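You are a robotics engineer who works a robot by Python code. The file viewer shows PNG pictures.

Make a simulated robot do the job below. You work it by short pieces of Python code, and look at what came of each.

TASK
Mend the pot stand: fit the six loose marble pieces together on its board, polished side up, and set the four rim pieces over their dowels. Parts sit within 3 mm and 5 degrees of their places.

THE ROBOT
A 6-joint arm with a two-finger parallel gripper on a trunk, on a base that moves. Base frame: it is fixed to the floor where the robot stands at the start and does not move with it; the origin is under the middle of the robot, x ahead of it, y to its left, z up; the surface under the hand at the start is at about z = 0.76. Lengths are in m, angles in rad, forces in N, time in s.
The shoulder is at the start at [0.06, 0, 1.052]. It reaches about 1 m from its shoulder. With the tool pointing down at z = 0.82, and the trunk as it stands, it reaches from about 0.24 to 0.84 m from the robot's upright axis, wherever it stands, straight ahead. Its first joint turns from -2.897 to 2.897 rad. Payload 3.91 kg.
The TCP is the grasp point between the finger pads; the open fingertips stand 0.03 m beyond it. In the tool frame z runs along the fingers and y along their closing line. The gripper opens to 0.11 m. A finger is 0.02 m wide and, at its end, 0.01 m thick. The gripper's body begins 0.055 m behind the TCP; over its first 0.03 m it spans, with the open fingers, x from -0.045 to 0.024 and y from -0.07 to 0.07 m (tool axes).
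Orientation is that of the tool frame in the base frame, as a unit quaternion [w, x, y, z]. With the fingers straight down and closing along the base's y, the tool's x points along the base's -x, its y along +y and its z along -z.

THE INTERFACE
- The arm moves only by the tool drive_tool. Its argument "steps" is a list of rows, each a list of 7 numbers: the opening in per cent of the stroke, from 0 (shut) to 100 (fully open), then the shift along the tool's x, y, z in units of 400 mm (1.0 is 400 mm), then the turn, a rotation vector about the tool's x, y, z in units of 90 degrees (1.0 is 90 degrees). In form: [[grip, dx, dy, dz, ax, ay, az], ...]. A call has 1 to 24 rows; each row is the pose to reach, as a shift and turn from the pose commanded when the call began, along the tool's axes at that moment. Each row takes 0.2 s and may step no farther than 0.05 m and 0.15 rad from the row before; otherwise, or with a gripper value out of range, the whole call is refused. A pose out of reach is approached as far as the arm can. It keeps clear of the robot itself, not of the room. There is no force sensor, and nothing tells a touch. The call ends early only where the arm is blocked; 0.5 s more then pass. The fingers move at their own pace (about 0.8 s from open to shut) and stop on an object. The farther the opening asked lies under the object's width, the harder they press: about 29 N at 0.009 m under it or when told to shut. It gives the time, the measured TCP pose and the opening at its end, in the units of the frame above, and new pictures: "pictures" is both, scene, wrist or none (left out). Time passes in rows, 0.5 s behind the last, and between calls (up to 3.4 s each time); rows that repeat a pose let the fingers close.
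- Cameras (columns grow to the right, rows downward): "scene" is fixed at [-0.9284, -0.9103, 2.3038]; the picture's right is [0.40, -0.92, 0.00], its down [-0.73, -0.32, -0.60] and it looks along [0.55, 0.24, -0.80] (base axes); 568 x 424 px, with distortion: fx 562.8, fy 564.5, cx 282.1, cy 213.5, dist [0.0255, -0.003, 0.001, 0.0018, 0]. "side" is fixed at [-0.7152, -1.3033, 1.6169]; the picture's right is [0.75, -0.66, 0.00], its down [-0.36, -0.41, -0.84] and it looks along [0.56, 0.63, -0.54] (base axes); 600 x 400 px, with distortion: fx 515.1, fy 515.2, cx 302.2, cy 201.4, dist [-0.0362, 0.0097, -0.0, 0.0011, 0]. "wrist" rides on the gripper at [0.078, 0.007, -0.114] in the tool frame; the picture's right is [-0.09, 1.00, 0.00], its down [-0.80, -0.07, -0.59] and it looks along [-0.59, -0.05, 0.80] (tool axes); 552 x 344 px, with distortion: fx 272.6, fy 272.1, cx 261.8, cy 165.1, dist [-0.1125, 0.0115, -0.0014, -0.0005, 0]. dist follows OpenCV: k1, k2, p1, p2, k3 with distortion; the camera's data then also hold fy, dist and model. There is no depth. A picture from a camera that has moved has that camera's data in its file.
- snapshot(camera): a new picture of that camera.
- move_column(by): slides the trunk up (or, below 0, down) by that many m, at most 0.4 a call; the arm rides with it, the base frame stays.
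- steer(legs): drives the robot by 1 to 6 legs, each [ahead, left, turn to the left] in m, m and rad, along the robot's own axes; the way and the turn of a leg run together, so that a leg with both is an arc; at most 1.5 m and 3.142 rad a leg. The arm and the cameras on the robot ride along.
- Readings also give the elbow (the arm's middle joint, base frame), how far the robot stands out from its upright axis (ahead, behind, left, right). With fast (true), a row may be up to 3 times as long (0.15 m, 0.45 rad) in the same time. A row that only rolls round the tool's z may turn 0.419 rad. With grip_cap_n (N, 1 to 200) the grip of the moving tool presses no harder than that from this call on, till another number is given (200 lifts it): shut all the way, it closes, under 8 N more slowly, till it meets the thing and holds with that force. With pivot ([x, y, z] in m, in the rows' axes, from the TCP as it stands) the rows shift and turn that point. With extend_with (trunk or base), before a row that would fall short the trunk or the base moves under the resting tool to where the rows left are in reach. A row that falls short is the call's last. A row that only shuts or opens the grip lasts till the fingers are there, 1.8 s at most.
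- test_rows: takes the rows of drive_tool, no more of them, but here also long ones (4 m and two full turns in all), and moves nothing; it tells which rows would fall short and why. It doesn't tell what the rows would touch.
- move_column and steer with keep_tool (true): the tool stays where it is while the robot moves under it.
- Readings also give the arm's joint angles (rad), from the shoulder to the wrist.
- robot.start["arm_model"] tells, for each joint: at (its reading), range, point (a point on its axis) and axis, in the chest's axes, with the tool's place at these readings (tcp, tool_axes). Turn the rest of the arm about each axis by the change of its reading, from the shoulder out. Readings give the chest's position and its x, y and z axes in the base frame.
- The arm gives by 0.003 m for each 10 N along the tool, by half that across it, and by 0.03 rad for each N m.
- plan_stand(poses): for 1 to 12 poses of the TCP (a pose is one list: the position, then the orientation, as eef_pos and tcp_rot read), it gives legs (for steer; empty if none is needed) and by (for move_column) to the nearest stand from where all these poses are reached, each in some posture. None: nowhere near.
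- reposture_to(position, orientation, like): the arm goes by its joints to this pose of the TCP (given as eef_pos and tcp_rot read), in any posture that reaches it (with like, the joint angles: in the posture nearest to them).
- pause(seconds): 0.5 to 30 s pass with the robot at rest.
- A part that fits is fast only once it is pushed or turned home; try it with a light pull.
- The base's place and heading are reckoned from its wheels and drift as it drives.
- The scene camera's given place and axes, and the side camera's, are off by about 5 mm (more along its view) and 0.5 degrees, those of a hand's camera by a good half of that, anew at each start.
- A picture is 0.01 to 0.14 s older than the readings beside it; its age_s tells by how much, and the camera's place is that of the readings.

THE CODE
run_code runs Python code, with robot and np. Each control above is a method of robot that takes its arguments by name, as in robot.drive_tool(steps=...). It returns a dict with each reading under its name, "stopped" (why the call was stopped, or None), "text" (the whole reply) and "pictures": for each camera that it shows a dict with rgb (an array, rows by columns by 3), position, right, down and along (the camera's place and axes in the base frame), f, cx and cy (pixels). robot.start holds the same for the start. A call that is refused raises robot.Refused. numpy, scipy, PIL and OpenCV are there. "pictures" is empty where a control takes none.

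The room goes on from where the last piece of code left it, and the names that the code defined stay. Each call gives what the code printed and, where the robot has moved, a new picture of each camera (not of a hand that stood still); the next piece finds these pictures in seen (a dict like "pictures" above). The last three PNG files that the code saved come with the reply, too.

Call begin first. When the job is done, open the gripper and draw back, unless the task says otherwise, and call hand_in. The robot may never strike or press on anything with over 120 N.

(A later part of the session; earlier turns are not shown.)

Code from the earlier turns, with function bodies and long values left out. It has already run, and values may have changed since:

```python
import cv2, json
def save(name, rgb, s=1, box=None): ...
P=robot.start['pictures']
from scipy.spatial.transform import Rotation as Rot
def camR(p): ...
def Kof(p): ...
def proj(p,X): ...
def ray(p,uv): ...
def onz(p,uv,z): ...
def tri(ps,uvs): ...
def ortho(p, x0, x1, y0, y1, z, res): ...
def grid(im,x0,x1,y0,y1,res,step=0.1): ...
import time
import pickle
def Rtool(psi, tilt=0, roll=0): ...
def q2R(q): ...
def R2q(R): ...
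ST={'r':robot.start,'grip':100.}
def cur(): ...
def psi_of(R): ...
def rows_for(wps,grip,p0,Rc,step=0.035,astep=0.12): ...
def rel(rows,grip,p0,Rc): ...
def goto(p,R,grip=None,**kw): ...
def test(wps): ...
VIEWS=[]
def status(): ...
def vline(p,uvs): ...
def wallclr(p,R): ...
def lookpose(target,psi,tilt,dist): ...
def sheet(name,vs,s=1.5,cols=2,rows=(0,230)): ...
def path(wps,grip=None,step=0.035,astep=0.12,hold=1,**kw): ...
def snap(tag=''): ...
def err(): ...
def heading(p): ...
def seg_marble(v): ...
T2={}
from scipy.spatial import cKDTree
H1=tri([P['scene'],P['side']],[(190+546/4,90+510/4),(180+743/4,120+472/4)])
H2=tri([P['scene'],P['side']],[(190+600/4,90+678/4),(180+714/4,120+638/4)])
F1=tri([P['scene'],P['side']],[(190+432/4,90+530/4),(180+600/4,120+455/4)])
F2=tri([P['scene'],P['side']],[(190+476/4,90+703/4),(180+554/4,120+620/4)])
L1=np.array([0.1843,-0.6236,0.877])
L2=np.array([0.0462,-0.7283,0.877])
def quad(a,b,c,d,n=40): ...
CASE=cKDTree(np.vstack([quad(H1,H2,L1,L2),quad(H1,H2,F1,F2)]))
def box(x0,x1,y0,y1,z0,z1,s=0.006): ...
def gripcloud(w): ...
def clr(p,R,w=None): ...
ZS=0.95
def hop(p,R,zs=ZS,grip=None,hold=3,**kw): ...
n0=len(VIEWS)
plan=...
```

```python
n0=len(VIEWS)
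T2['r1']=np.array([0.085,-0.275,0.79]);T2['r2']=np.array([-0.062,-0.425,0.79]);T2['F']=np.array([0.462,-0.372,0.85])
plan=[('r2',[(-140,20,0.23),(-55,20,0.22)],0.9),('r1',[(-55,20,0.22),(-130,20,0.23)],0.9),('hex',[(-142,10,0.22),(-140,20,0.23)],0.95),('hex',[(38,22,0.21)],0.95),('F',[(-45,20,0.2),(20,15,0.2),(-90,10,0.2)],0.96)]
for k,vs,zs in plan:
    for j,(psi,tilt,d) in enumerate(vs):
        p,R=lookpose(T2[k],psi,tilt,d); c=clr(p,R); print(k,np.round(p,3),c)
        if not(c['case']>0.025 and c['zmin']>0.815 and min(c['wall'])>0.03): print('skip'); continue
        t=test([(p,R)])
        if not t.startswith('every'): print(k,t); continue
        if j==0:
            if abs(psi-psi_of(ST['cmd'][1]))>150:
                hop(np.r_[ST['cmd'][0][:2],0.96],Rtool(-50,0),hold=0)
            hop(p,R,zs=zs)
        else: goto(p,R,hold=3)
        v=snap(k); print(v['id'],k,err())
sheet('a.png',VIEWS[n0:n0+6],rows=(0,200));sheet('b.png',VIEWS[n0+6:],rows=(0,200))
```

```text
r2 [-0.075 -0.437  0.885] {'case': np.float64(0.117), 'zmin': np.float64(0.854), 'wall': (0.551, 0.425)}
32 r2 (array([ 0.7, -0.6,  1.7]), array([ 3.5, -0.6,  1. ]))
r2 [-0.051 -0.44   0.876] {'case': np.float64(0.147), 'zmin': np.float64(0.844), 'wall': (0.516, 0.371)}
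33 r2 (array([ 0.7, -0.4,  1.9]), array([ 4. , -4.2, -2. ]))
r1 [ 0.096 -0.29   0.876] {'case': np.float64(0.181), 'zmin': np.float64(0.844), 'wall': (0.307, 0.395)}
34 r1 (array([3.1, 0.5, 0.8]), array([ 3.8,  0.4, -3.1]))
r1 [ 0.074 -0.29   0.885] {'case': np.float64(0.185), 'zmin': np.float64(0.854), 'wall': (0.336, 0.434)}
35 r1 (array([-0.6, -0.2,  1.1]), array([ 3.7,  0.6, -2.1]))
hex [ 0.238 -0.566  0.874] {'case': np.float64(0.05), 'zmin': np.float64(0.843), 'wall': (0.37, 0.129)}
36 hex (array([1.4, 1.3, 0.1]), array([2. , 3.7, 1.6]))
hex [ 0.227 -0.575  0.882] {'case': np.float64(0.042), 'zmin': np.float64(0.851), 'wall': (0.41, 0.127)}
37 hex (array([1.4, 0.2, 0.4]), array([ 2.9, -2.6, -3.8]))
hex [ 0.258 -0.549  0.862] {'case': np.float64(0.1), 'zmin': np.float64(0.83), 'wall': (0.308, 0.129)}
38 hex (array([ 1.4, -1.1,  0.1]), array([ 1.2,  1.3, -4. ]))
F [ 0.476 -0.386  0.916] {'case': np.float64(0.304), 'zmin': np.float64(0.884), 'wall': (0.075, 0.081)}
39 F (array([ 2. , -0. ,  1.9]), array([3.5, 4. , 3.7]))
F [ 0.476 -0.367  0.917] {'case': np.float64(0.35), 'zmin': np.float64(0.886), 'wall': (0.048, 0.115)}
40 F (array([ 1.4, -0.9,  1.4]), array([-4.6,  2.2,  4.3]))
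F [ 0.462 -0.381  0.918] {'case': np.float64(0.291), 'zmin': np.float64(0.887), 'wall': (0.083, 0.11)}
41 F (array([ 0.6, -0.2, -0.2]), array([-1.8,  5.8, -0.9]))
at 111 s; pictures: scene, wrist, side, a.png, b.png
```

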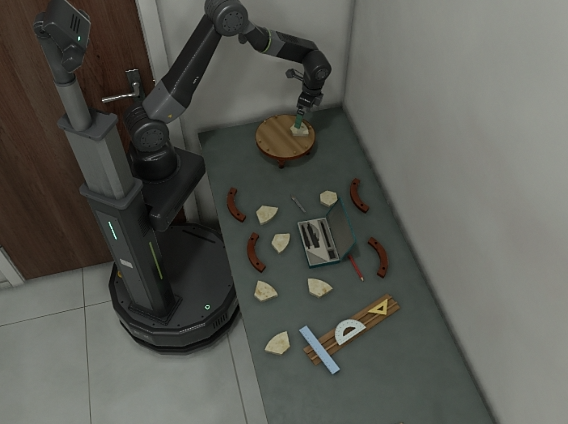

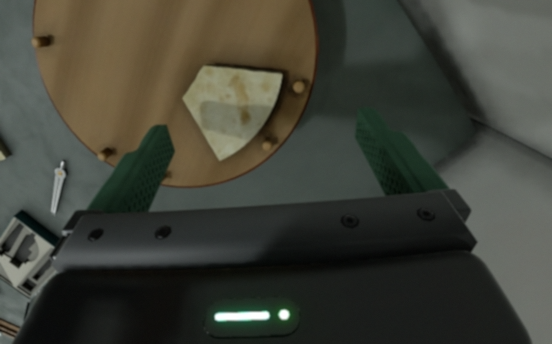

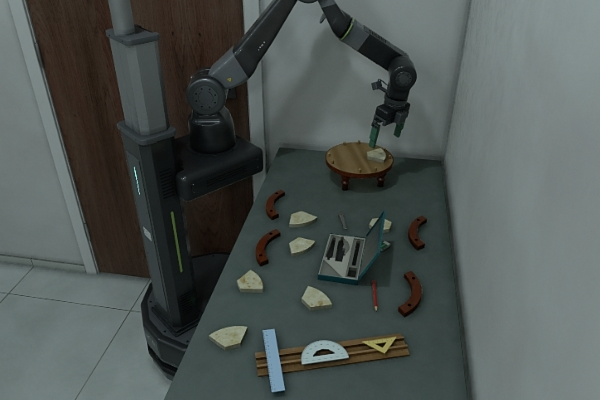

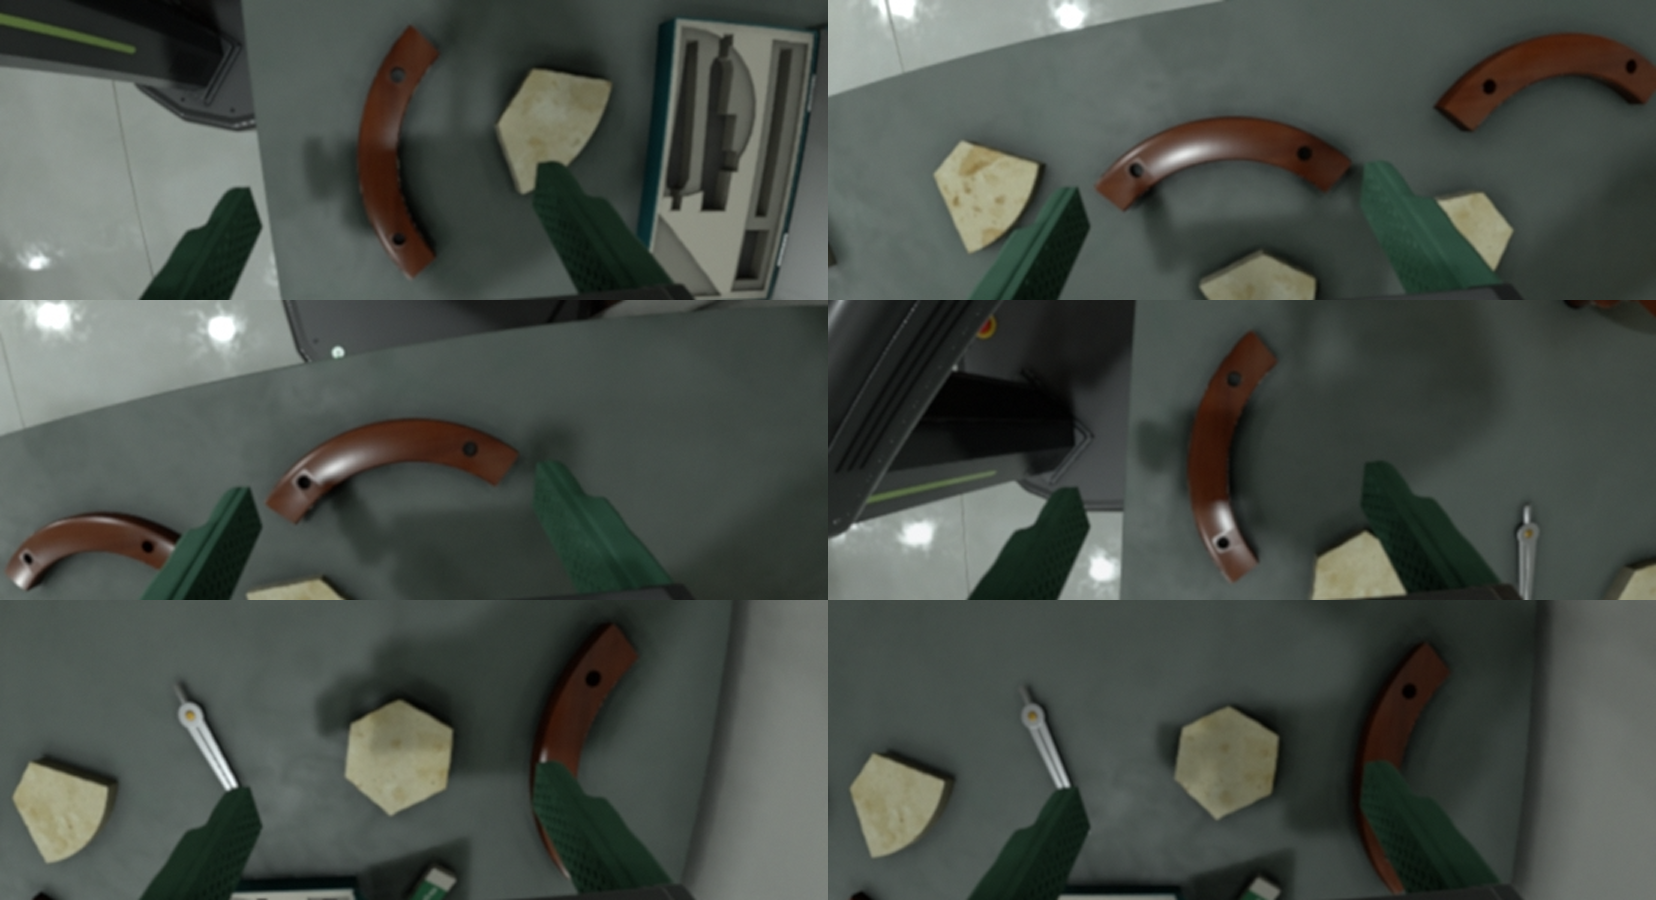

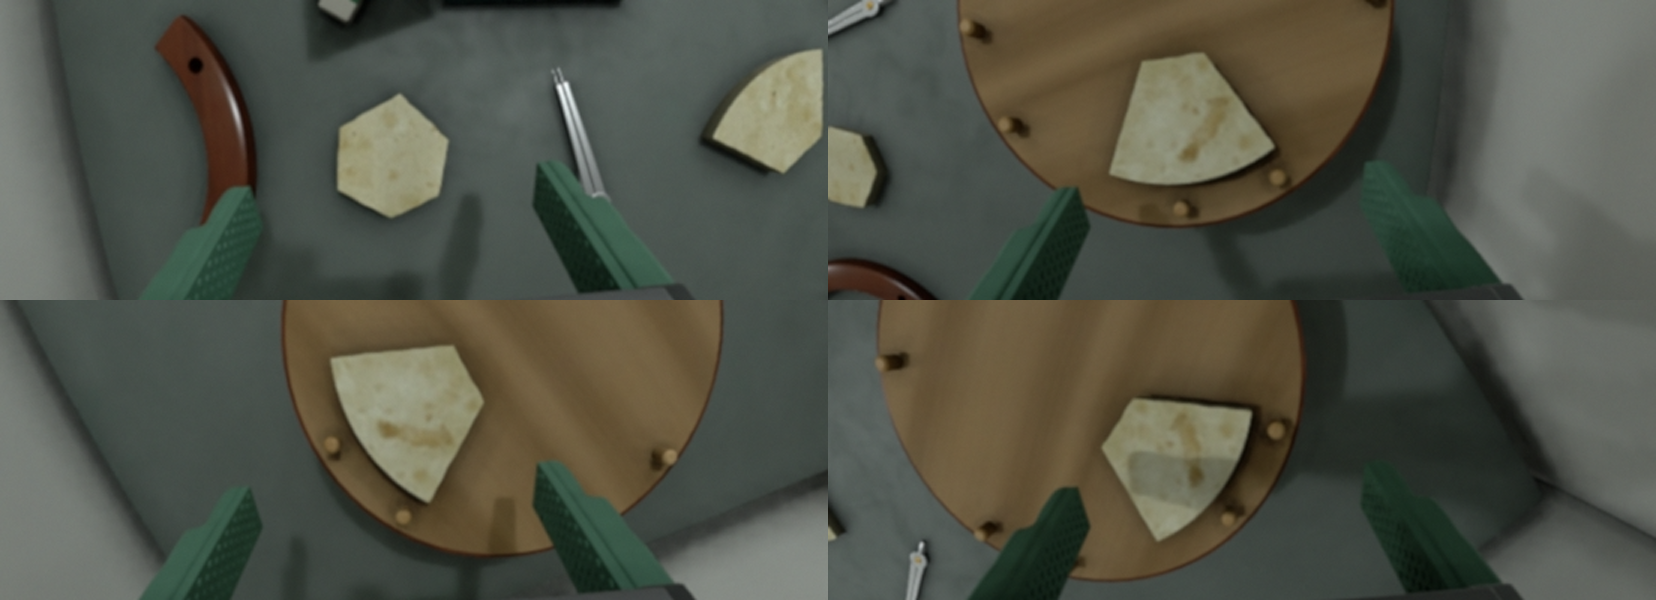

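```python
pickle.dump(VIEWS,open('views.pkl','wb'))
def init_poly(v,z,nv):
    m=seg_marble(v); n,lab,st,cen=cv2.connectedComponentsWithStats(m)
    i=min([i for i in range(1,n) if st[i,4]>500],key=lambda i:np.linalg.norm(cen[i]-[260,100]))
    c=max(cv2.findContours((lab==i).astype(np.uint8),cv2.RETR_EXTERNAL,cv2.CHAIN_APPROX_NONE)[0],key=len)[:,0].astype(float)
    X=onz(v,c,z)[:,:2]; h=cv2.convexHull((X*1e4).astype(np.float32))[:,0]/1e4
    h=list(h)
    while len(h)>nv:
        a=[abs(np.linalg.det(np.array([h[i]-h[i-1],h[(i+1)%len(h)]-h[i]]))) for i in range(len(h))]
        h.pop(int(np.argmin(a)))
    h=np.array(h,float)
    if np.sum(h[:,0]*np.roll(h[:,1],-1)-h[:,1]*np.roll(h[:,0],-1))<0: h=h[::-1]
    if nv==4:
        L=np.linalg.norm(np.roll(h,-1,0)-h,axis=1); h=np.roll(h,-int(np.argmax(L)),0)  # edge0 = arc (CCW), edge2 = inner
    return h
POLY={}
for k,i in dict(D=22,E=24,C=27,B=28,A=31,hex=38,F=39).items():
    POLY[k]=init_poly(VIEWS[i],0.85 if k=='F' else 0.787,6 if k=='hex' else 4)
    print(k,np.round(POLY[k],4).tolist(),np.round(np.linalg.norm(np.roll(POLY[k],-1,0)-POLY[k],axis=1)*1000,1))
GM=np.zeros((344,552),np.uint8)
cv2.fillPoly(GM,[np.array([(148,120),(171,120),(180,152),(153,206),(385,192),(351,138),(353,103),(378,102),(394,125),(408,127),(452,185),(475,205),(552,330),(552,344),(0,344),(45,255),(70,207),(82,205),(118,150),(130,146)])],1)
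B=(0.28,0.52,-0.45,-0.21)
save('a.png',grid(ortho(VIEWS[6],*B,0.847,0.00025),*B,0.00025,0.02))
im=VIEWS[6]['rgb'].copy(); im[GM>0]//=2; save('b.png',im,2)
```

```text
D [[-0.0878, -0.7015], [-0.0871, -0.6262], [-0.1222, -0.6448], [-0.1265, -0.6793]] [75.3 39.7 34.8 44.5]
E [[-0.2771, -0.6283], [-0.3474, -0.5956], [-0.3419, -0.64], [-0.3139, -0.6525]] [77.5 44.7 30.6 44. ]
C [[-0.1769, -0.5503], [-0.1598, -0.4831], [-0.2042, -0.4929], [-0.212, -0.5202]] [69.4 45.5 28.3 46.2]
B [[-0.0299, -0.4987], [0.0453, -0.5006], [0.025, -0.4623], [-0.0077, -0.4645]] [75.2 43.3 32.8 40.8]
A [[0.0513, -0.3914], [0.1259, -0.418], [0.1145, -0.3708], [0.0841, -0.3627]] [79.2 48.6 31.5 43.5]
hex [[0.2139, -0.5775], [0.2437, -0.5929], [0.2691, -0.5782], [0.2667, -0.5475], [0.2443, -0.5336], [0.2191, -0.5445]] [33.5 29.4 30.8 26.3 27.5 33.3]
F [[0.424, -0.4089], [0.4779, -0.3508], [0.4249, -0.3398], [0.406, -0.3606]] [79.3 54.1 28.1 51.6]
at 111 s; pictures: a.png, b.png
```

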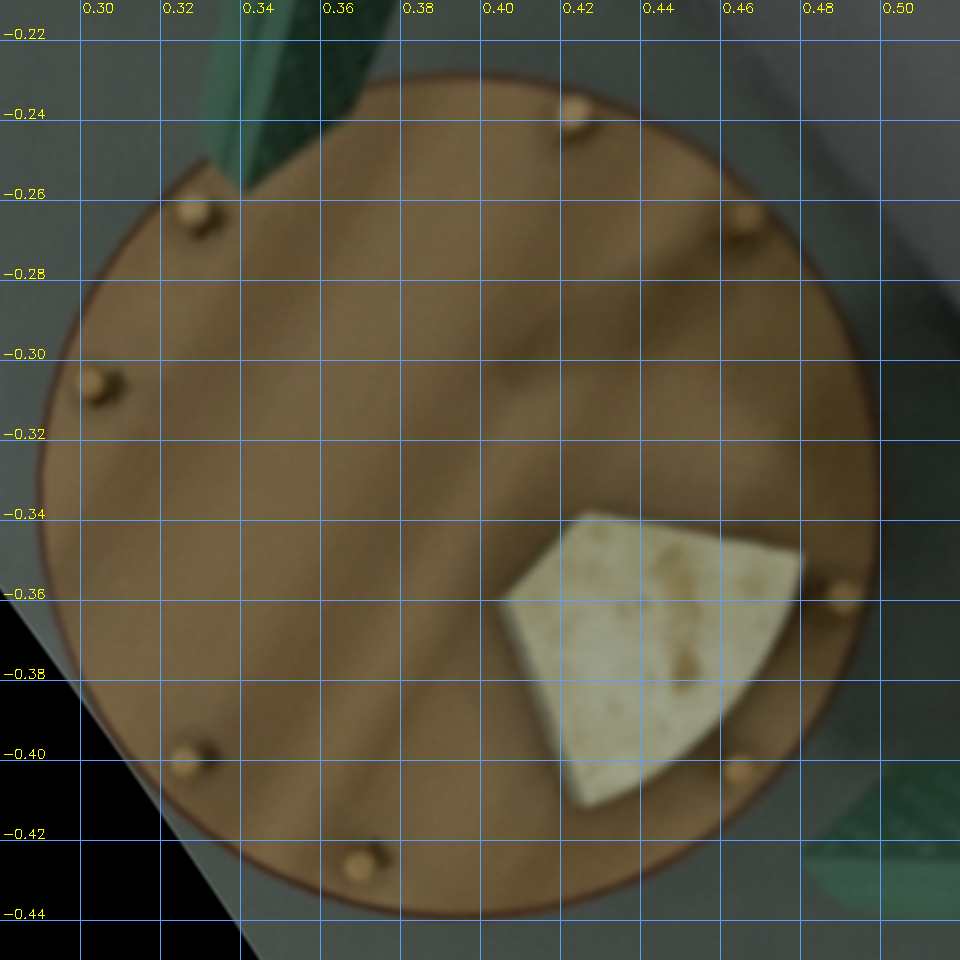

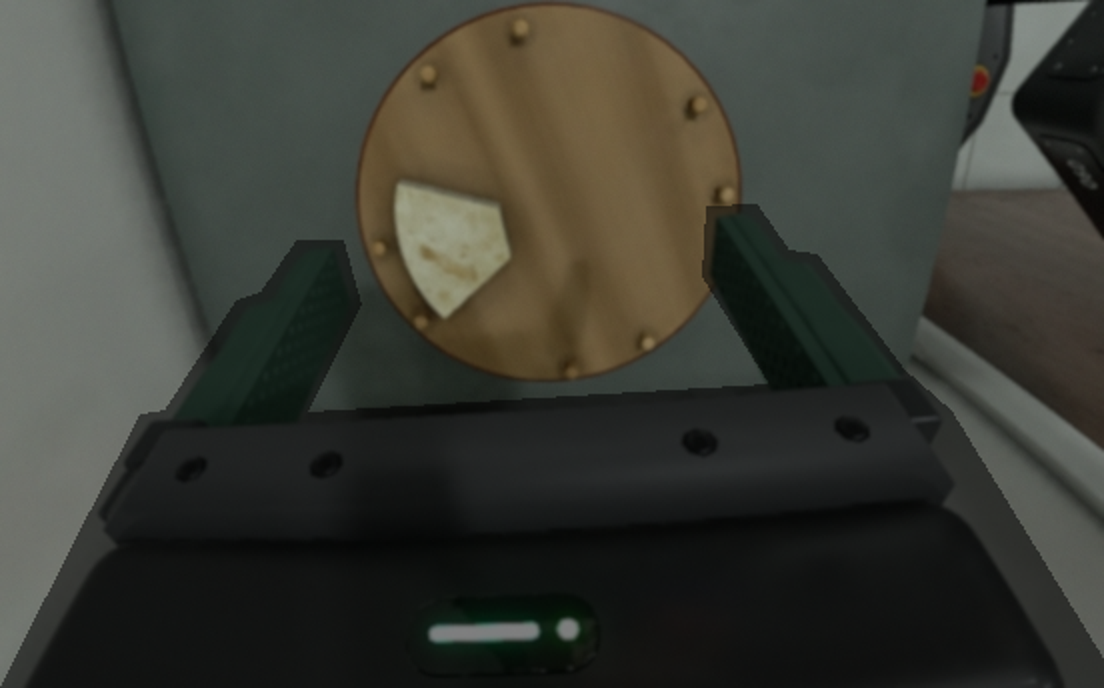

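```python
from scipy.optimize import least_squares
from scipy.ndimage import map_coordinates, gaussian_filter1d
from scipy.sparse import lil_matrix
CT0=np.mean([v['tR'].T@(v['position']-v['tp']) for v in VIEWS],0)
CR0=Rot.from_matrix([v['tR'].T@camR(v).T for v in VIEWS]).mean().as_matrix()
print(CT0, CR0.T)
def rv2R(r): return Rot.from_rotvec(r).as_matrix()
def picpose(v):
    R=camR(v).T@CR0.T; return v['position']-R@CT0, R
def mkcam(p,R,ex):
    Rc=R@CR0@rv2R(ex[3:6]); c=dict(f=272.6,fy=272.1,cx=261.8,cy=165.1,dist=np.array([-0.1125,0.0115,-0.0014,-0.0005,0.]))
    c['position']=p+R@(CT0+ex[:3]); c['right'],c['down'],c['along']=Rc.T; c['_R']=Rc.T
    return c
_camR=camR
def camR(p):
    if '_R' in p: return p['_R']
    R=np.array([p['right'],p['down'],p['along']],float)
    U,_,Vt=np.linalg.svd(R); return U@Vt
def edge_pts(V,e,t,Rm):
    # points on edge e of the CCW outline V at params t; edge 0 of a wedge is an arc. returns points, outward normals
    a,b=V[e],V[(e+1)%len(V)]; d=b-a; L=np.linalg.norm(d); d=d/L; n=np.array([d[1],-d[0]])
    if len(V)==4 and e==0:
        h=np.sqrt(Rm**2-L*L/4); c=(a+b)/2-n*h; al=np.arcsin(L/2/Rm); th=(2*t-1)*al
        N=np.outer(np.cos(th),n)+np.outer(np.sin(th),d); return c+Rm*N,N
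    return a+np.outer(t,d*L),np.tile(n,(len(t),1))
def find_edges(img,uv,nrm,sign=-1,W=4.,ming=4.):
    s=np.arange(-W-2,W+2.01,0.25); tg=np.c_[-nrm[:,1],nrm[:,0]]
    pr=0
    for o in(-1,0,1):
        q=uv[:,None,:]+nrm[:,None,:]*s[None,:,None]+o*tg[:,None,:]
        pr=pr+map_coordinates(img,[q[...,1],q[...,0]],order=3 if img.size<1 else 1,mode='nearest')/3
    g=sign*gaussian_filter1d(pr,2.5,axis=1,order=1)*4
    gg=g.copy(); gg[:,np.abs(s)>W]=-1e9
    i=gg.argmax(1); r=np.arange(len(i)); a,b,c=g[r,i-1],g[r,i],g[r,i+1]
    off=s[i]+0.25*0.5*(a-c)/np.minimum(a-2*b+c,-1e-9)
    ok=(b>ming)&(np.abs(s[i])<W-0.1)
    return uv+nrm*off[:,None],ok,b
def visible(uv,mask=None):
    ok=(uv[:,0]>6)&(uv[:,0]<546)&(uv[:,1]>6)&(uv[:,1]<338)
    u=np.clip(np.round(uv).astype(int),0,[551,343]); return ok&((GM if mask is None else mask)[u[:,1],u[:,0]]==0)
def imgnormal(c,X,N3,T3):
    uv=proj(c,X); t=proj(c,X+1e-4*T3)-uv; t/=np.linalg.norm(t,axis=1,keepdims=True)+1e-12
    n=np.c_[t[:,1],-t[:,0]]; sg=np.sign(np.sum(n*(proj(c,X+1e-4*N3)-uv),1)); return uv,n*sg[:,None]
def lum(v):
    r=v['rgb'].astype(np.float32); return 0.45*r[...,0]+0.45*r[...,1]+0.1*r[...,2]
def basepose(v,src):
    if src=='tcp': return v['tp'],v['tR']
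    if src=='pic': return picpose(v)
    if src=='cmd': return v['cp'],v['cR']
    a=picpose(v); return (a[0]+v['tp'])/2, Rot.from_matrix([a[1],v['tR']]).mean().as_matrix()
MOD=dict(ex=np.zeros(6),zT=0.787,zF=0.85,Rm=0.086,bias=0.,bc=np.array([0.395,-0.334]),br=0.106,zB=0.838,dp={},poly={k:POLY[k].copy() for k in POLY})
def vcam(v,M=None,src='avg'):
    M=M or MOD; p,R=basepose(v,src); d=M['dp'].get(v['id'],np.zeros(6))
    c=mkcam(p+d[:3],rv2R(d[3:])@R,M['ex']); c['rgb']=v['rgb']; return c
for i,v in enumerate(VIEWS): v['id']=i
def measure(vs,M,W,src):
    obs=[]
    for v in vs:
        c=vcam(v,M,src); img=lum(v)
        for k,V in M['poly'].items():
            z=M['zF'] if k=='F' else M['zT']
            cen=np.r_[V.mean(0),z]; d=cen-c['position']
            if np.linalg.norm(d)>0.40 or -d[2]/np.linalg.norm(d)<0.6: continue
            for e in range(len(V)):
                t=np.linspace(0.15,0.85,10 if (e==0 and len(V)==4) else 6); X,N=edge_pts(V,e,t,M['Rm'])
                X=np.c_[X,np.full(len(X),z)]; N3=np.c_[N,np.zeros(len(X))]; T3=np.c_[-N[:,1],N[:,0],np.zeros(len(X))]
                uv,n=imgnormal(c,X,N3,T3)
                side=np.sum((proj(c,X-[0,0,0.012])-uv)*n,1)
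                ok=visible(uv)&((side<0.3)|(side>5))
                if ok.sum()<3: continue
                m,ok2,g=find_edges(img,uv,n,-1,W,6.); ok&=ok2
                if ok.sum()>=3: obs.append((v['id'],k,e,t[ok],m[ok],n[ok]))
        if np.linalg.norm(c['position'][:2]-M['bc'])<0.22:
            t=np.arange(0,2*np.pi,0.12); N3=np.c_[np.cos(t),np.sin(t),0*t]; X=np.r_[M['bc'],M['zB']]+M['br']*N3
            uv,n=imgnormal(c,X,N3,np.c_[-np.sin(t),np.cos(t),0*t]); ok=visible(uv)
            m,ok2,g=find_edges(v['rgb'][...,1].astype(np.float32),uv,n,-1,W,4.); ok&=ok2
            if ok.sum()>5: obs.append((v['id'],'board',0,t[ok],m[ok],n[ok]))
    return obs
def BA(vs,M,obs,src,sp=0.0007,sr=0.0025,verbose=True):
    ids=[v['id'] for v in vs]; keys=list(M['poly'])
    x0=[M['ex'],[M['zT'],M['zF'],M['Rm'],M['bias']*1e-3,M['br'],M['zB']],M['bc']]+[M['poly'][k].ravel() for k in keys]+[M['dp'].get(i,np.zeros(6)) for i in ids]
    off=np.cumsum([0]+[len(a) for a in x0]); x0=np.concatenate(x0)
    bp={v['id']:basepose(v,src) for v in vs}
    def unpack(x):
        s=x[6:12]; return dict(ex=x[:6],zT=s[0],zF=s[1],Rm=s[2],bias=s[3]*1e3,br=s[4],zB=s[5],bc=x[12:14],poly={k:x[off[3+j]:off[4+j]].reshape(-1,2) for j,k in enumerate(keys)},dp={i:x[off[3+len(keys)+j]:off[4+len(keys)+j]] for j,i in enumerate(ids)})
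    def res(x):
        m=unpack(x); cams={i:mkcam(bp[i][0]+m['dp'][i][:3],rv2R(m['dp'][i][3:])@bp[i][1],m['ex']) for i in ids}; out=[]
        for i,k,e,t,uv,n in obs:
            if k=='board': X=np.c_[m['bc']+m['br']*np.c_[np.cos(t),np.sin(t)],np.full(len(t),m['zB'])]; b=0
            else: X=np.c_[edge_pts(m['poly'][k],e,t,m['Rm'])[0],np.full(len(t),m['zF'] if k=='F' else m['zT'])]; b=m['bias']
            out.append((np.sum((proj(cams[i],X)-uv)*n,1)+b)/(0.3 if k!='board' else 0.4))
        for i in ids: out.append(m['dp'][i]/np.r_[[sp]*3,[sr]*3])
        out.append(m['ex']/np.r_[[0.004]*3,[0.007]*3]); out.append([m['bias']/0.3])
        return np.concatenate(out)
    n=len(res(x0)); S=lil_matrix((n,len(x0))); r=0
    for i,k,e,t,uv,nn in obs:
        S[r:r+len(t),:14]=1; j=ids.index(i); S[r:r+len(t),off[3+len(keys)+j]:off[4+len(keys)+j]]=1
        if k!='board': j=keys.index(k); S[r:r+len(t),off[3+j]:off[4+j]]=1
        r+=len(t)
    ne=r
    for j in range(len(ids)): S[r:r+6,off[3+len(keys)+j]:off[4+len(keys)+j]]=1; r+=6
    S[r:,:14]=1
    from scipy.optimize._numdiff import approx_derivative, group_columns
    S=S.tocsc(); G=group_columns(S); x=x0.copy()
    for it in range(5):
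        f=res(x); J=approx_derivative(res,x,method='2-point',abs_step=1e-7,f0=f,sparsity=(S,G)).toarray()
        w=np.ones(n); w[:ne]=1/(1+(f[:ne]/(2 if it>1 else 8))**2)
        H=J.T@(J*w[:,None]); x=x-np.linalg.solve(H,J.T@(w*f))
    f=res(x); m=unpack(x); sd=np.sqrt(np.diag(np.linalg.inv(H)))
    if verbose:
        D=np.array(list(m['dp'].values()))
        print(src,'n',ne,'med px',round(np.median(np.abs(f[:ne]))*0.3,3),'cost edges %.0f prior %.0f'%(np.sum(4*np.log1p((f[:ne]/2)**2)),np.sum(f[ne:]**2)),'dp sd',np.round(D.std(0)*1000,2))
        print('  ex',np.round(m['ex']*1000,2),'+-',np.round(sd[:6]*1000,2),{k:np.round(m[k],4) for k in('zT','zF','Rm','bias','br','zB','bc')},np.round(sd[6:12]*1000,2))
    return m
vs=VIEWS[5:]
t0=time.time()
for W in(5,4,2.5):
    obs=measure(vs,MOD,W,'avg'); MOD=BA(vs,MOD,obs,'avg')
print(time.time()-t0)
```

```text
[ 0.07812362  0.00686803 -0.11353859] [[-8.77410338e-02  9.96143278e-01 -2.84054037e-04]
 [-8.00902825e-01 -7.07136645e-02 -5.94604274e-01]
 [-5.92331137e-01 -5.19436940e-02  8.04018455e-01]]
avg n 1176 med px 0.079 cost edges 396 prior 26 dp sd [0.25 0.29 0.32 0.48 0.48 0.64]
  ex [ 0.64  0.48  2.2  -1.41 -1.75  3.56] +- [0.52 0.36 1.24 1.44 1.2  1.19] {'zT': np.float64(0.7715), 'zF': np.float64(0.8501), 'Rm': np.float64(0.0831), 'bias': np.float64(0.4086), 'br': np.float64(0.1064), 'zB': np.float64(0.8375), 'bc': array([ 0.396 , -0.3329])} [1.35 1.12 0.98 0.11 0.33 1.13]
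avg n 1434 med px 0.075 cost edges 352 prior 32 dp sd [0.27 0.32 0.36 0.57 0.62 0.59]
  ex [ 0.68  0.8   2.03 -1.22 -2.92  2.99] +- [0.47 0.27 1.21 1.17 0.83 0.96] {'zT': np.float64(0.7714), 'zF': np.float64(0.8502), 'Rm': np.float64(0.0831), 'bias': np.float64(0.3383), 'br': np.float64(0.1064), 'zB': np.float64(0.8375), 'bc': array([ 0.396 , -0.3329])} [1.29 1.1  0.72 0.09 0.33 1.11]
avg n 1420 med px 0.073 cost edges 280 prior 32 dp sd [0.28 0.32 0.36 0.59 0.62 0.6 ]
  ex [ 0.62  0.8   1.99 -1.02 -2.97  2.93] +- [0.47 0.27 1.21 1.17 0.84 0.96] {'zT': np.float64(0.7714), 'zF': np.float64(0.8502), 'Rm': np.float64(0.0831), 'bias': np.float64(0.3486), 'br': np.float64(0.1064), 'zB': np.float64(0.8375), 'bc': array([ 0.396 , -0.3329])} [1.29 1.1  0.72 0.09 0.33 1.11]
16.413488149642944
at 111 s; pictures: none, as the robot has not moved
```

```python
import copy
for src in('tcp','pic','cmd'):
    m=copy.deepcopy(MOD); m['dp']={}; m=BA(vs,m,obs,src)
def angs(V):
    n=len(V); out=[]
    for i in range(n):
        a=V[i-1]-V[i]; b=V[(i+1)%n]-V[i]; out.append(np.degrees(np.arccos(a@b/np.linalg.norm(a)/np.linalg.norm(b))))
    return np.round(out,1)
for k,V in MOD['poly'].items():
    print(k,np.round(np.linalg.norm(np.roll(V,-1,0)-V,axis=1)*1000,1),angs(V))
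V=MOD['poly']['F']; X,N=edge_pts(V,0,np.array([0.5]),MOD['Rm']); print('F arc centre',X-N*MOD['Rm'],np.linalg.norm(V-MOD['bc'],axis=1),np.linalg.norm(X-MOD['bc']))
```

```text
tcp n 1420 med px 0.074 cost edges 283 prior 60 dp sd [0.43 0.43 0.48 0.86 0.88 0.8 ]
  ex [ 0.74  0.9   1.22 -1.29 -3.1   2.49] +- [0.47 0.27 1.21 1.17 0.84 0.96] {'zT': np.float64(0.7722), 'zF': np.float64(0.8508), 'Rm': np.float64(0.0832), 'bias': np.float64(0.342), 'br': np.float64(0.1066), 'zB': np.float64(0.8381), 'bc': array([ 0.3962, -0.333 ])} [1.29 1.1  0.72 0.09 0.33 1.11]
pic n 1420 med px 0.074 cost edges 282 prior 52 dp sd [0.35 0.45 0.44 0.78 0.77 0.69]
  ex [ 0.48  0.7   2.8  -0.74 -2.84  3.36] +- [0.47 0.27 1.21 1.17 0.84 0.96] {'zT': np.float64(0.7706), 'zF': np.float64(0.8496), 'Rm': np.float64(0.083), 'bias': np.float64(0.3555), 'br': np.float64(0.1063), 'zB': np.float64(0.8369), 'bc': array([ 0.3958, -0.3329])} [1.29 1.1  0.72 0.09 0.33 1.11]
cmd n 1420 med px 0.074 cost edges 290 prior 81 dp sd [0.51 0.4  0.45 1.05 1.16 1.62]
  ex [ 0.31  0.37  1.68  0.72 -2.51  2.4 ] +- [0.46 0.27 1.21 1.17 0.84 0.96] {'zT': np.float64(0.7705), 'zF': np.float64(0.8499), 'Rm': np.float64(0.0828), 'bias': np.float64(0.343), 'br': np.float64(0.1063), 'zB': np.float64(0.837), 'bc': array([ 0.396 , -0.3336])} [1.29 1.1  0.72 0.09 0.33 1.11]
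D [82.7 44.9 35.  49.9] [ 58.9  60.5 125.4 115.2]
E [85.2 49.4 33.  47.5] [ 58.1  56.7 121.7 123.5]
C [78.1 50.6 29.7 53.5] [ 61.8  62.6 121.7 113.9]
B [82.1 47.2 36.7 44.6] [ 59.4  61.  114.5 125.1]
A [87.4 54.4 33.7 49.5] [ 60.2  57.5 117.5 124.8]
hex [36.2 33.3 33.6 29.3 29.6 34.8] [109.6 122.1 114.  125.  125.2 124. ]
F [80.9 54.  28.2 54.2] [ 61.3  60.4 120.5 117.7]
F arc centre [[ 0.39617538 -0.33288261]] [0.08310154 0.08325504 0.02921955 0.02894614] 0.08318970500382629
at 111 s; pictures: none, as the robot has not moved
```

```python
def R2(a): return np.array([[np.cos(a),-np.sin(a)],[np.sin(a),np.cos(a)]])
ORDER=['F','C','D','B','E','A']; HEXE=dict(B=0,E=1,A=2,F=3,C=4,D=5)
def outline(V,Rm,n=20):
    if len(V)==4: return np.vstack([edge_pts(V,0,np.linspace(0,1,n),Rm)[0],V[2:]])
    return V
def centroid(Q):
    x,y=Q.T; c=x*np.roll(y,-1)-np.roll(x,-1)*y; return np.array([np.sum((x+np.roll(x,-1))*c),np.sum((y+np.roll(y,-1))*c)])/(3*c.sum())
CEN={k:centroid(outline(V,MOD['Rm'])) for k,V in MOD['poly'].items()}
SH={k:MOD['poly'][k]-CEN[k] for k in CEN}
def place(k,q): return SH[k]@R2(q[2]).T+q[:2]
def gaps(Va,ea,Vb,eb):
    X,N=edge_pts(Va,ea,np.array([0.1,0.9]),1); Y,M_=edge_pts(Vb,eb,np.array([0.9,0.1]),1)
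    return np.sum((Y-X)*N,1)
mv=['C','D','B','E','A','hex']
def lay(x):
    L={k:place(k,x[3*i:3*i+3]) for i,k in enumerate(mv)}; L['F']=MOD['poly']['F']; return L
def lres(x):
    L=lay(x); g=x[-1]; out=[]
    for i,k in enumerate(ORDER):
        out.append(gaps(L[k],1,L[ORDER[(i+1)%6]],3)-g); out.append(gaps(L[k],2,L['hex'],HEXE[k])-g)
        out.append(np.linalg.norm(edge_pts(L[k],0,np.array([0.1,0.5,0.9]),MOD['Rm'])[0]-MOD['bc'],axis=1)-x[-2])
    return np.concatenate(out)*1000
x0=[]; aF=np.arctan2(*(CEN['F']-MOD['bc'])[::-1])
for i,k in enumerate(mv[:5]):
    a=aF+np.radians(60*(i+1)); n=edge_pts(SH[k],0,np.array([.5]),MOD['Rm'])[1][0]
    x0+=list(MOD['bc']+0.058*np.array([np.cos(a),np.sin(a)]))+[a-np.arctan2(n[1],n[0])]
n=edge_pts(SH['hex'],3,np.array([.5]),1)[1][0]; x0+=list(MOD['bc'])+[aF-np.arctan2(n[1],n[0]),0.083,0.001]
s=least_squares(lres,x0); print('R',s.x[-2],'gap',s.x[-1]); print(np.round(s.fun.reshape(6,7),2))
TGT={k:s.x[3*i:3*i+3].copy() for i,k in enumerate(mv)}; TGT['F']=np.r_[CEN['F'],0]
for k in mv: print(k,np.round(CEN[k],4),'->',np.round(TGT[k][:2],4),round((np.degrees(TGT[k][2])+180)%360-180,1))
# composite picture
B=(0.28,0.52,-0.45,-0.21); res=0.00025
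im=ortho(VIEWS[6],*B,0.8375,res)
xs=np.arange(B[0],B[1],res); ys=np.arange(B[3],B[2],-res); GX,GY=np.meshgrid(xs,ys)
for k,i in dict(D=22,E=24,C=27,B=28,A=31,hex=38,F=39).items():
    q=TGT[k]; W_=(np.stack([GX,GY],-1)-q[:2])@R2(q[2])+CEN[k]
    uv=proj(vcam(VIEWS[i]),np.dstack([W_,np.full_like(GX,MOD['zF'] if k=='F' else MOD['zT'])])).astype(np.float32)
    t=cv2.remap(VIEWS[i]['rgb'],uv[...,0],uv[...,1],cv2.INTER_CUBIC)
    o=outline(place(k,q),MOD['Rm']); m=np.zeros(GX.shape,np.uint8); cv2.fillPoly(m,[np.round(np.c_[(o[:,0]-B[0])/res,(B[3]-o[:,1])/res]).astype(np.int32)],1)
    im[m>0]=t[m>0]; cv2.putText(im,k,(int((q[0]-B[0])/res),int((B[3]-q[1])/res)),0,0.8,(255,0,0),2)
save('a.png',im)
```

```text
R 0.08325899276332258 gap 0.0006833404430662939
[[-0.09  0.06  0.08  0.16 -0.14 -0.07 -0.01]
 [-0.13  0.12 -0.01 -0.15  0.05  0.07  0.05]
 [-0.1   0.07  0.01  0.1  -0.03 -0.02 -0.04]
 [-0.08  0.04  0.01  0.01  0.02  0.02 -0.02]
 [-0.11  0.08  0.06  0.01 -0.03 -0.   -0.  ]
 [-0.09  0.05 -0.07 -0.03  0.04  0.06  0.04]]
C [-0.1799 -0.5155] -> [ 0.4516 -0.3162] 31.4
D [-0.0999 -0.6624] -> [ 0.4113 -0.276 ] 75.1
B [ 0.0078 -0.4876] -> [ 0.3541 -0.2908] -134.6
E [-0.3187 -0.6257] -> [ 0.3391 -0.3483] 129.1
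A [ 0.0926 -0.3951] -> [ 0.3838 -0.3887] 6.4
hex [ 0.2417 -0.5651] -> [ 0.3934 -0.3299] -101.9
at 111 s; pictures: a.png
```

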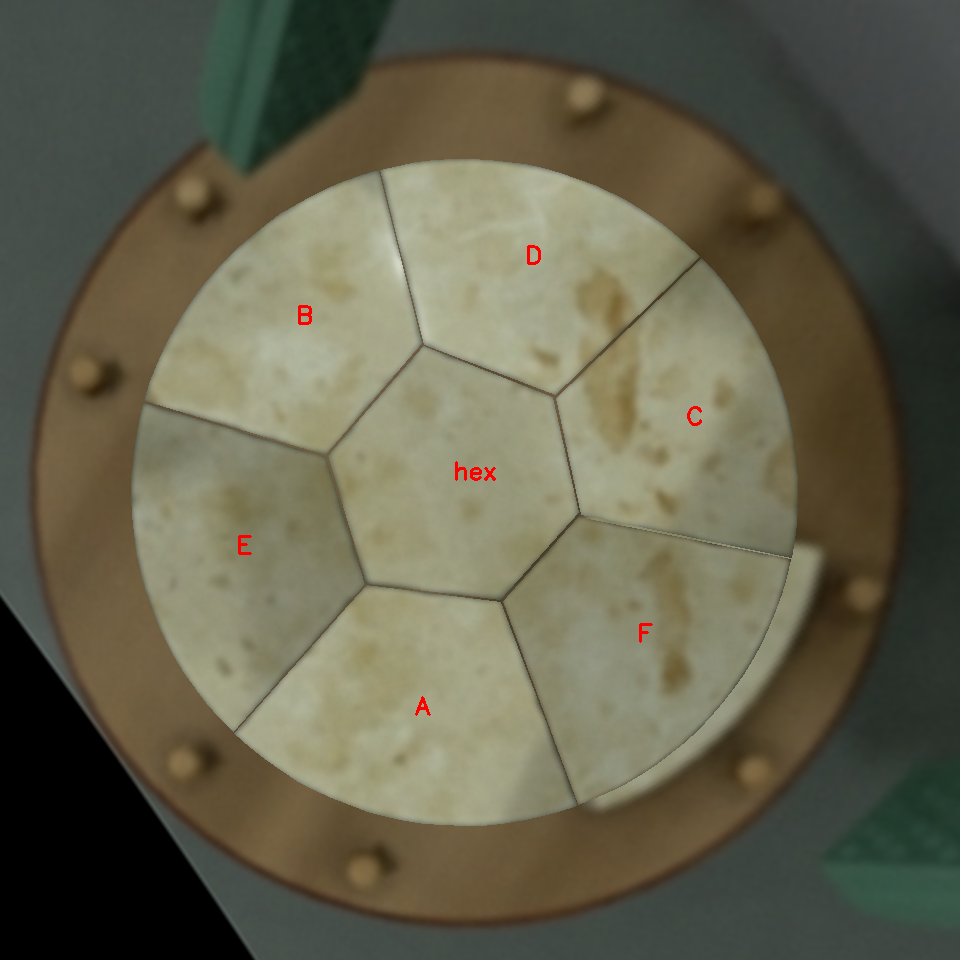

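```python
DW0=np.array([(0.423,-0.2395),(0.3285,-0.2635),(0.3035,-0.306),(0.327,-0.399),(0.370,-0.425),(0.463,-0.401),(0.488,-0.358),(0.465,-0.2645)])
print(np.round(np.degrees(np.arctan2(*(DW0-MOD['bc']).T[::-1])),1),np.round(np.linalg.norm(DW0-MOD['bc'],axis=1),4))
n0=len(VIEWS)
for tgt,psi,tilt in [((0.35,-0.405),-120,20),((0.355,-0.40),-50,20),((0.32,-0.29),-30,20),((0.32,-0.29),50,20),((0.44,-0.26),50,12),((0.44,-0.26),-20,15),((0.47,-0.375),-35,20),((0.396,-0.333),-35,20)]:
    p,R=lookpose([*tgt,0.85],psi,tilt,0.2); c=clr(p,R); print(np.round(p,3),c)
    if min(c['wall'])<0.015: print('skip'); continue
    goto(p,R,hold=3); v=snap('dowel')
sheet('a.png',VIEWS[n0:],rows=(0,200))
```

```text
[  73.9  134.2  163.8 -136.2 -105.8  -45.5  -15.2   44.8] [0.0973 0.0968 0.0963 0.0955 0.0957 0.0955 0.0953 0.0972]
[ 0.34  -0.423  0.916] {'case': np.float64(0.205), 'zmin': np.float64(0.884), 'wall': (0.217, 0.152)}
[ 0.368 -0.415  0.916] {'case': np.float64(0.205), 'zmin': np.float64(0.884), 'wall': (0.182, 0.126)}
[ 0.338 -0.3    0.916] {'case': np.float64(0.274), 'zmin': np.float64(0.884), 'wall': (0.107, 0.243)}
[ 0.333 -0.274  0.916] {'case': np.float64(0.335), 'zmin': np.float64(0.884), 'wall': (0.08, 0.297)}
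[ 0.447 -0.252  0.918] {'case': np.float64(0.405), 'zmin': np.float64(0.886), 'wall': (0.004, 0.241)}
skip
[ 0.454 -0.265  0.917] {'case': np.float64(0.376), 'zmin': np.float64(0.886), 'wall': (-0.007, 0.201)}
skip
[ 0.487 -0.387  0.916] {'case': np.float64(0.312), 'zmin': np.float64(0.884), 'wall': (0.055, 0.078)}
[ 0.413 -0.345  0.916] {'case': np.float64(0.288), 'zmin': np.float64(0.884), 'wall': (0.084, 0.157)}
at 125 s; pictures: scene, wrist, side, a.png
```

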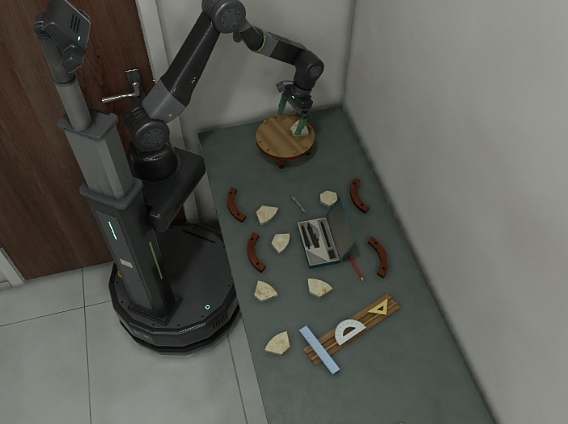

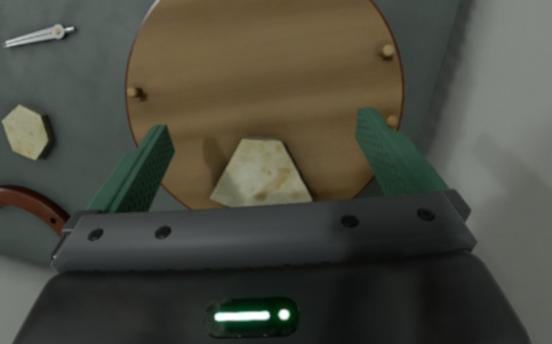

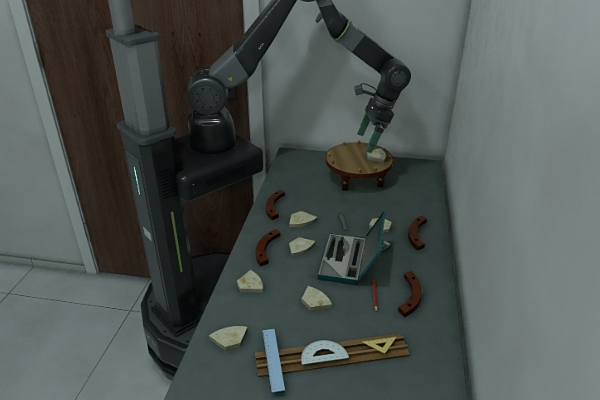

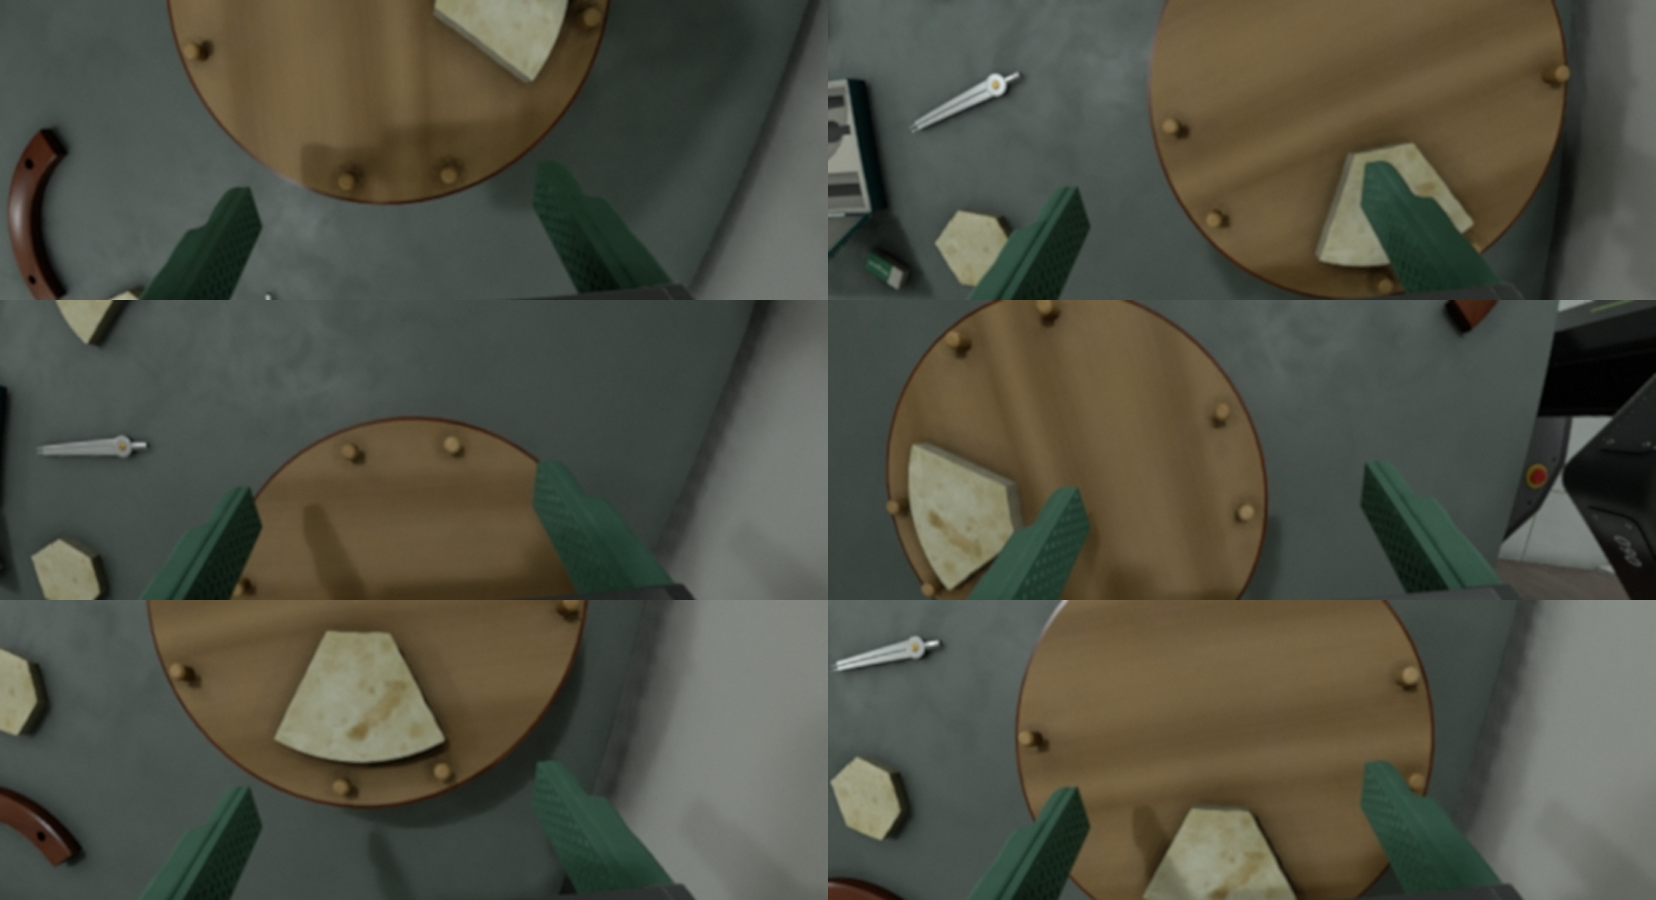

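```python
vs=VIEWS[5:]
for W in(3,2.5):
    obs=measure(vs,MOD,W,'avg'); MOD=BA(vs,MOD,obs,'avg',sp=0.0004,sr=0.0009)
ZT=0.759
B=(0.25,0.75,-0.6,0.05)
ims=[grid(np.clip(ortho(vcam(VIEWS[i]),*B,ZT,0.001)*1.5,0,255).astype(np.uint8),*B,0.001,0.05) for i in(7,8,41)]
save('a.png',np.hstack(ims))
save('b.png',np.vstack([np.hstack([np.clip(VIEWS[i]['rgb'][:240]*1.5,0,255) for i in pr]) for pr in((7,41),(8,6))]),1.5)
```

```text
avg n 1665 med px 0.077 cost edges 402 prior 96 dp sd [0.31 0.34 0.31 0.26 0.24 0.3 ]
  ex [ 0.64  0.98  1.59 -0.98 -3.62  2.97] +- [0.27 0.14 0.59 0.73 0.43 0.42] {'zT': np.float64(0.7717), 'zF': np.float64(0.8503), 'Rm': np.float64(0.0831), 'bias': np.float64(0.3508), 'br': np.float64(0.1065), 'zB': np.float64(0.8378), 'bc': array([ 0.3959, -0.333 ])} [0.64 0.57 0.67 0.07 0.13 0.57]
avg n 1651 med px 0.079 cost edges 333 prior 96 dp sd [0.31 0.34 0.31 0.27 0.24 0.29]
  ex [ 0.63  0.97  1.6  -0.97 -3.63  2.97] +- [0.27 0.14 0.59 0.74 0.43 0.42] {'zT': np.float64(0.7717), 'zF': np.float64(0.8502), 'Rm': np.float64(0.0831), 'bias': np.float64(0.351), 'br': np.float64(0.1065), 'zB': np.float64(0.8378), 'bc': array([ 0.3959, -0.333 ])} [0.64 0.57 0.67 0.07 0.13 0.57]
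at 125 s; pictures: a.png, b.png
```

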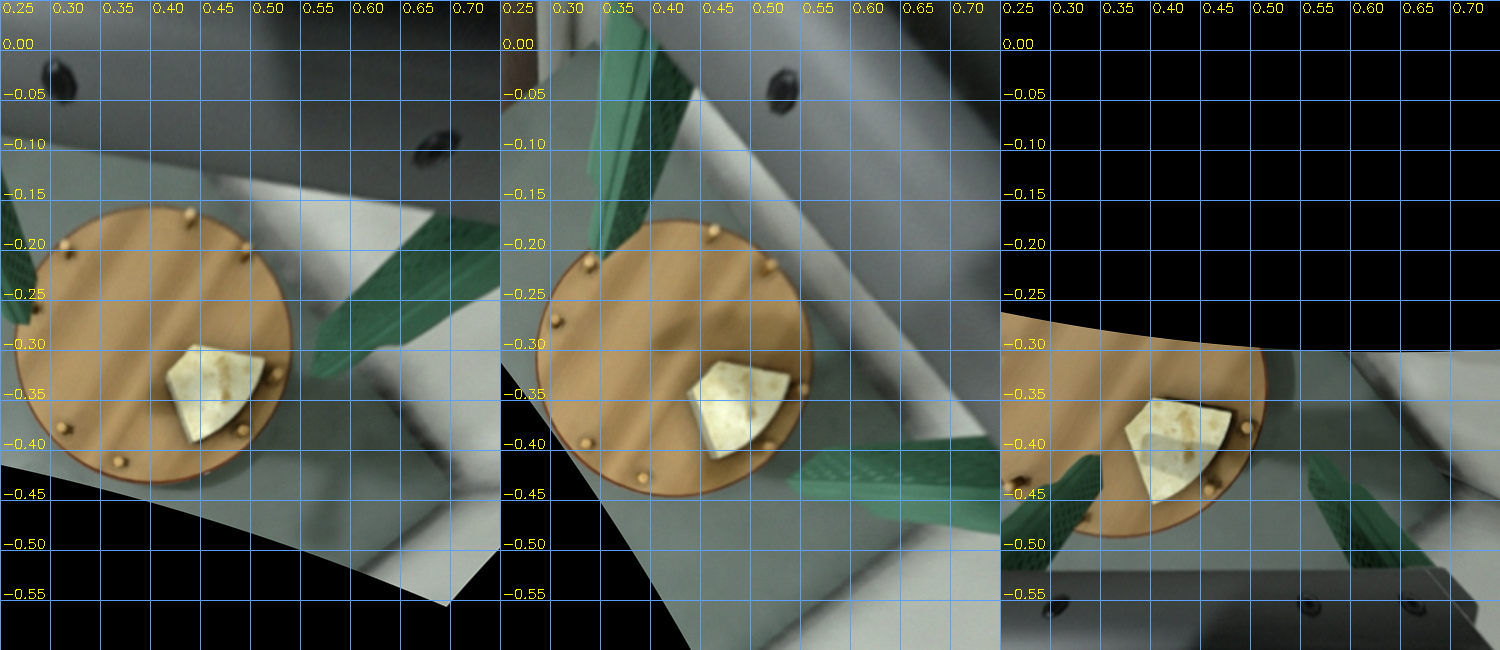

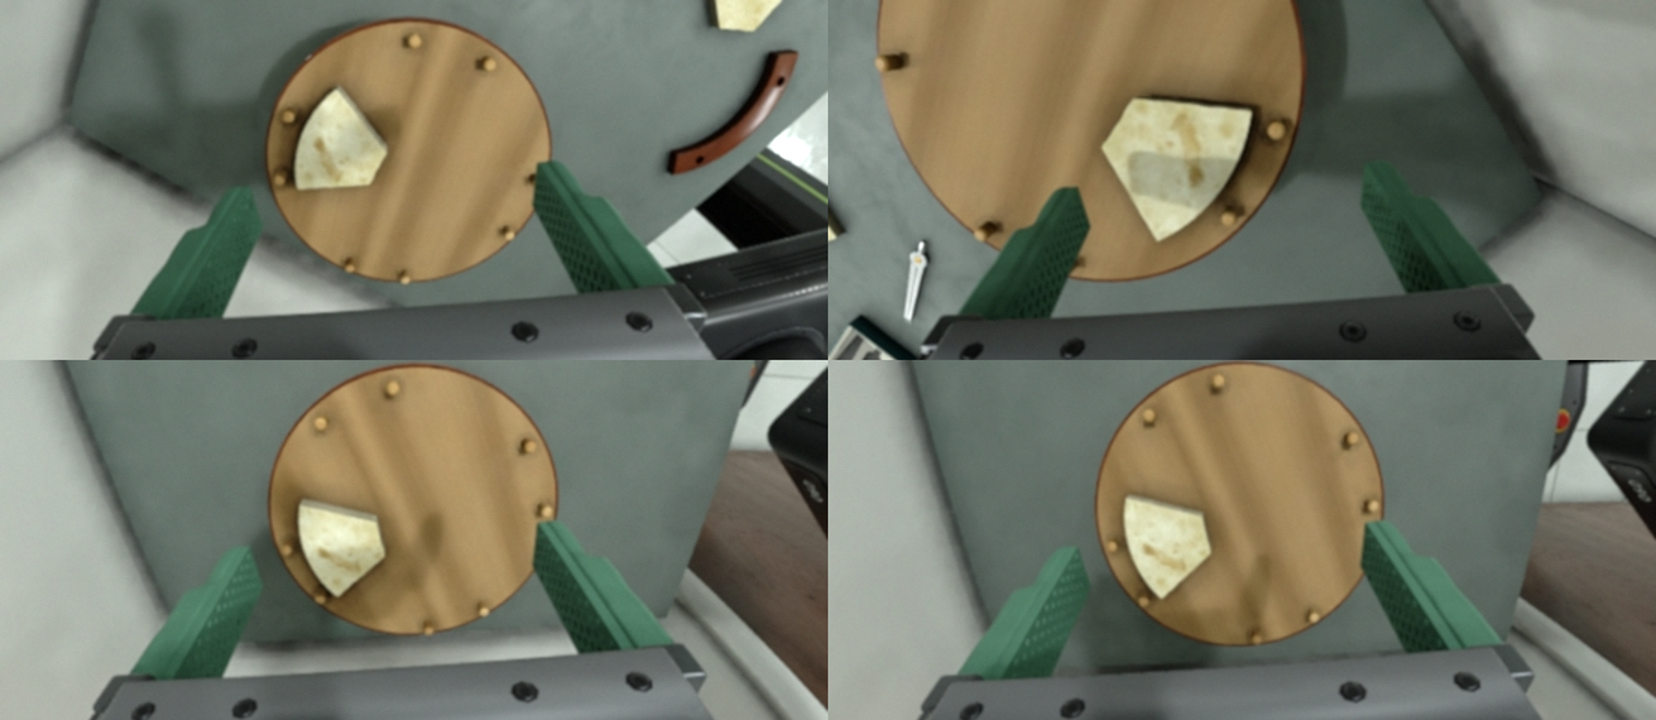

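```python
o1,d1=vline(vcam(VIEWS[7]),[(20/1.5,154/1.5)]);o2,d2=vline(vcam(VIEWS[41]),[((1620-828)/1.5,221/1.5)])
t=np.linalg.solve(np.c_[d1[0],-d2[0]],o2-o1); cw=o1+d1[0]*t[0]; N1=np.array([0.782,0.624]); N2=np.array([0.624,-0.782]); print(cw,cw@N1,cw@N2)
O1=0.28;O2=0.782
rows=[]
for j in range(8):
    cand=[]
    for v in VIEWS[5:]:
        c=vcam(v); X=np.r_[DW0[j],0.85]; uv=proj(c,X[None]); d=np.linalg.norm(X-c['position'])
        if visible(uv)[0] and d<0.34: cand.append((d,v['id']))
    cand=sorted(cand)[:10]; ims=[]
    for d,i in cand:
        im=ortho(vcam(VIEWS[i]),DW0[j][0]-0.01,DW0[j][0]+0.00999,DW0[j][1]-0.00999,DW0[j][1]+0.01,0.85,0.000125)[:160,:160]
        im=np.clip(im*1.6,0,255).astype(np.uint8); cv2.putText(im,str(i),(2,12),0,0.45,(255,255,255),1); cv2.drawMarker(im,(80,80),(0,0,255),0,8); ims.append(im)
    while len(ims)<10: ims.append(ims[0]*0)
    rows.append(np.hstack(ims))
save('a.png',np.vstack(rows))
```

```text
[ 0.72064851 -0.43670649] 0.2910422841501742 0.7911891506784082
at 125 s; pictures: a.png
```

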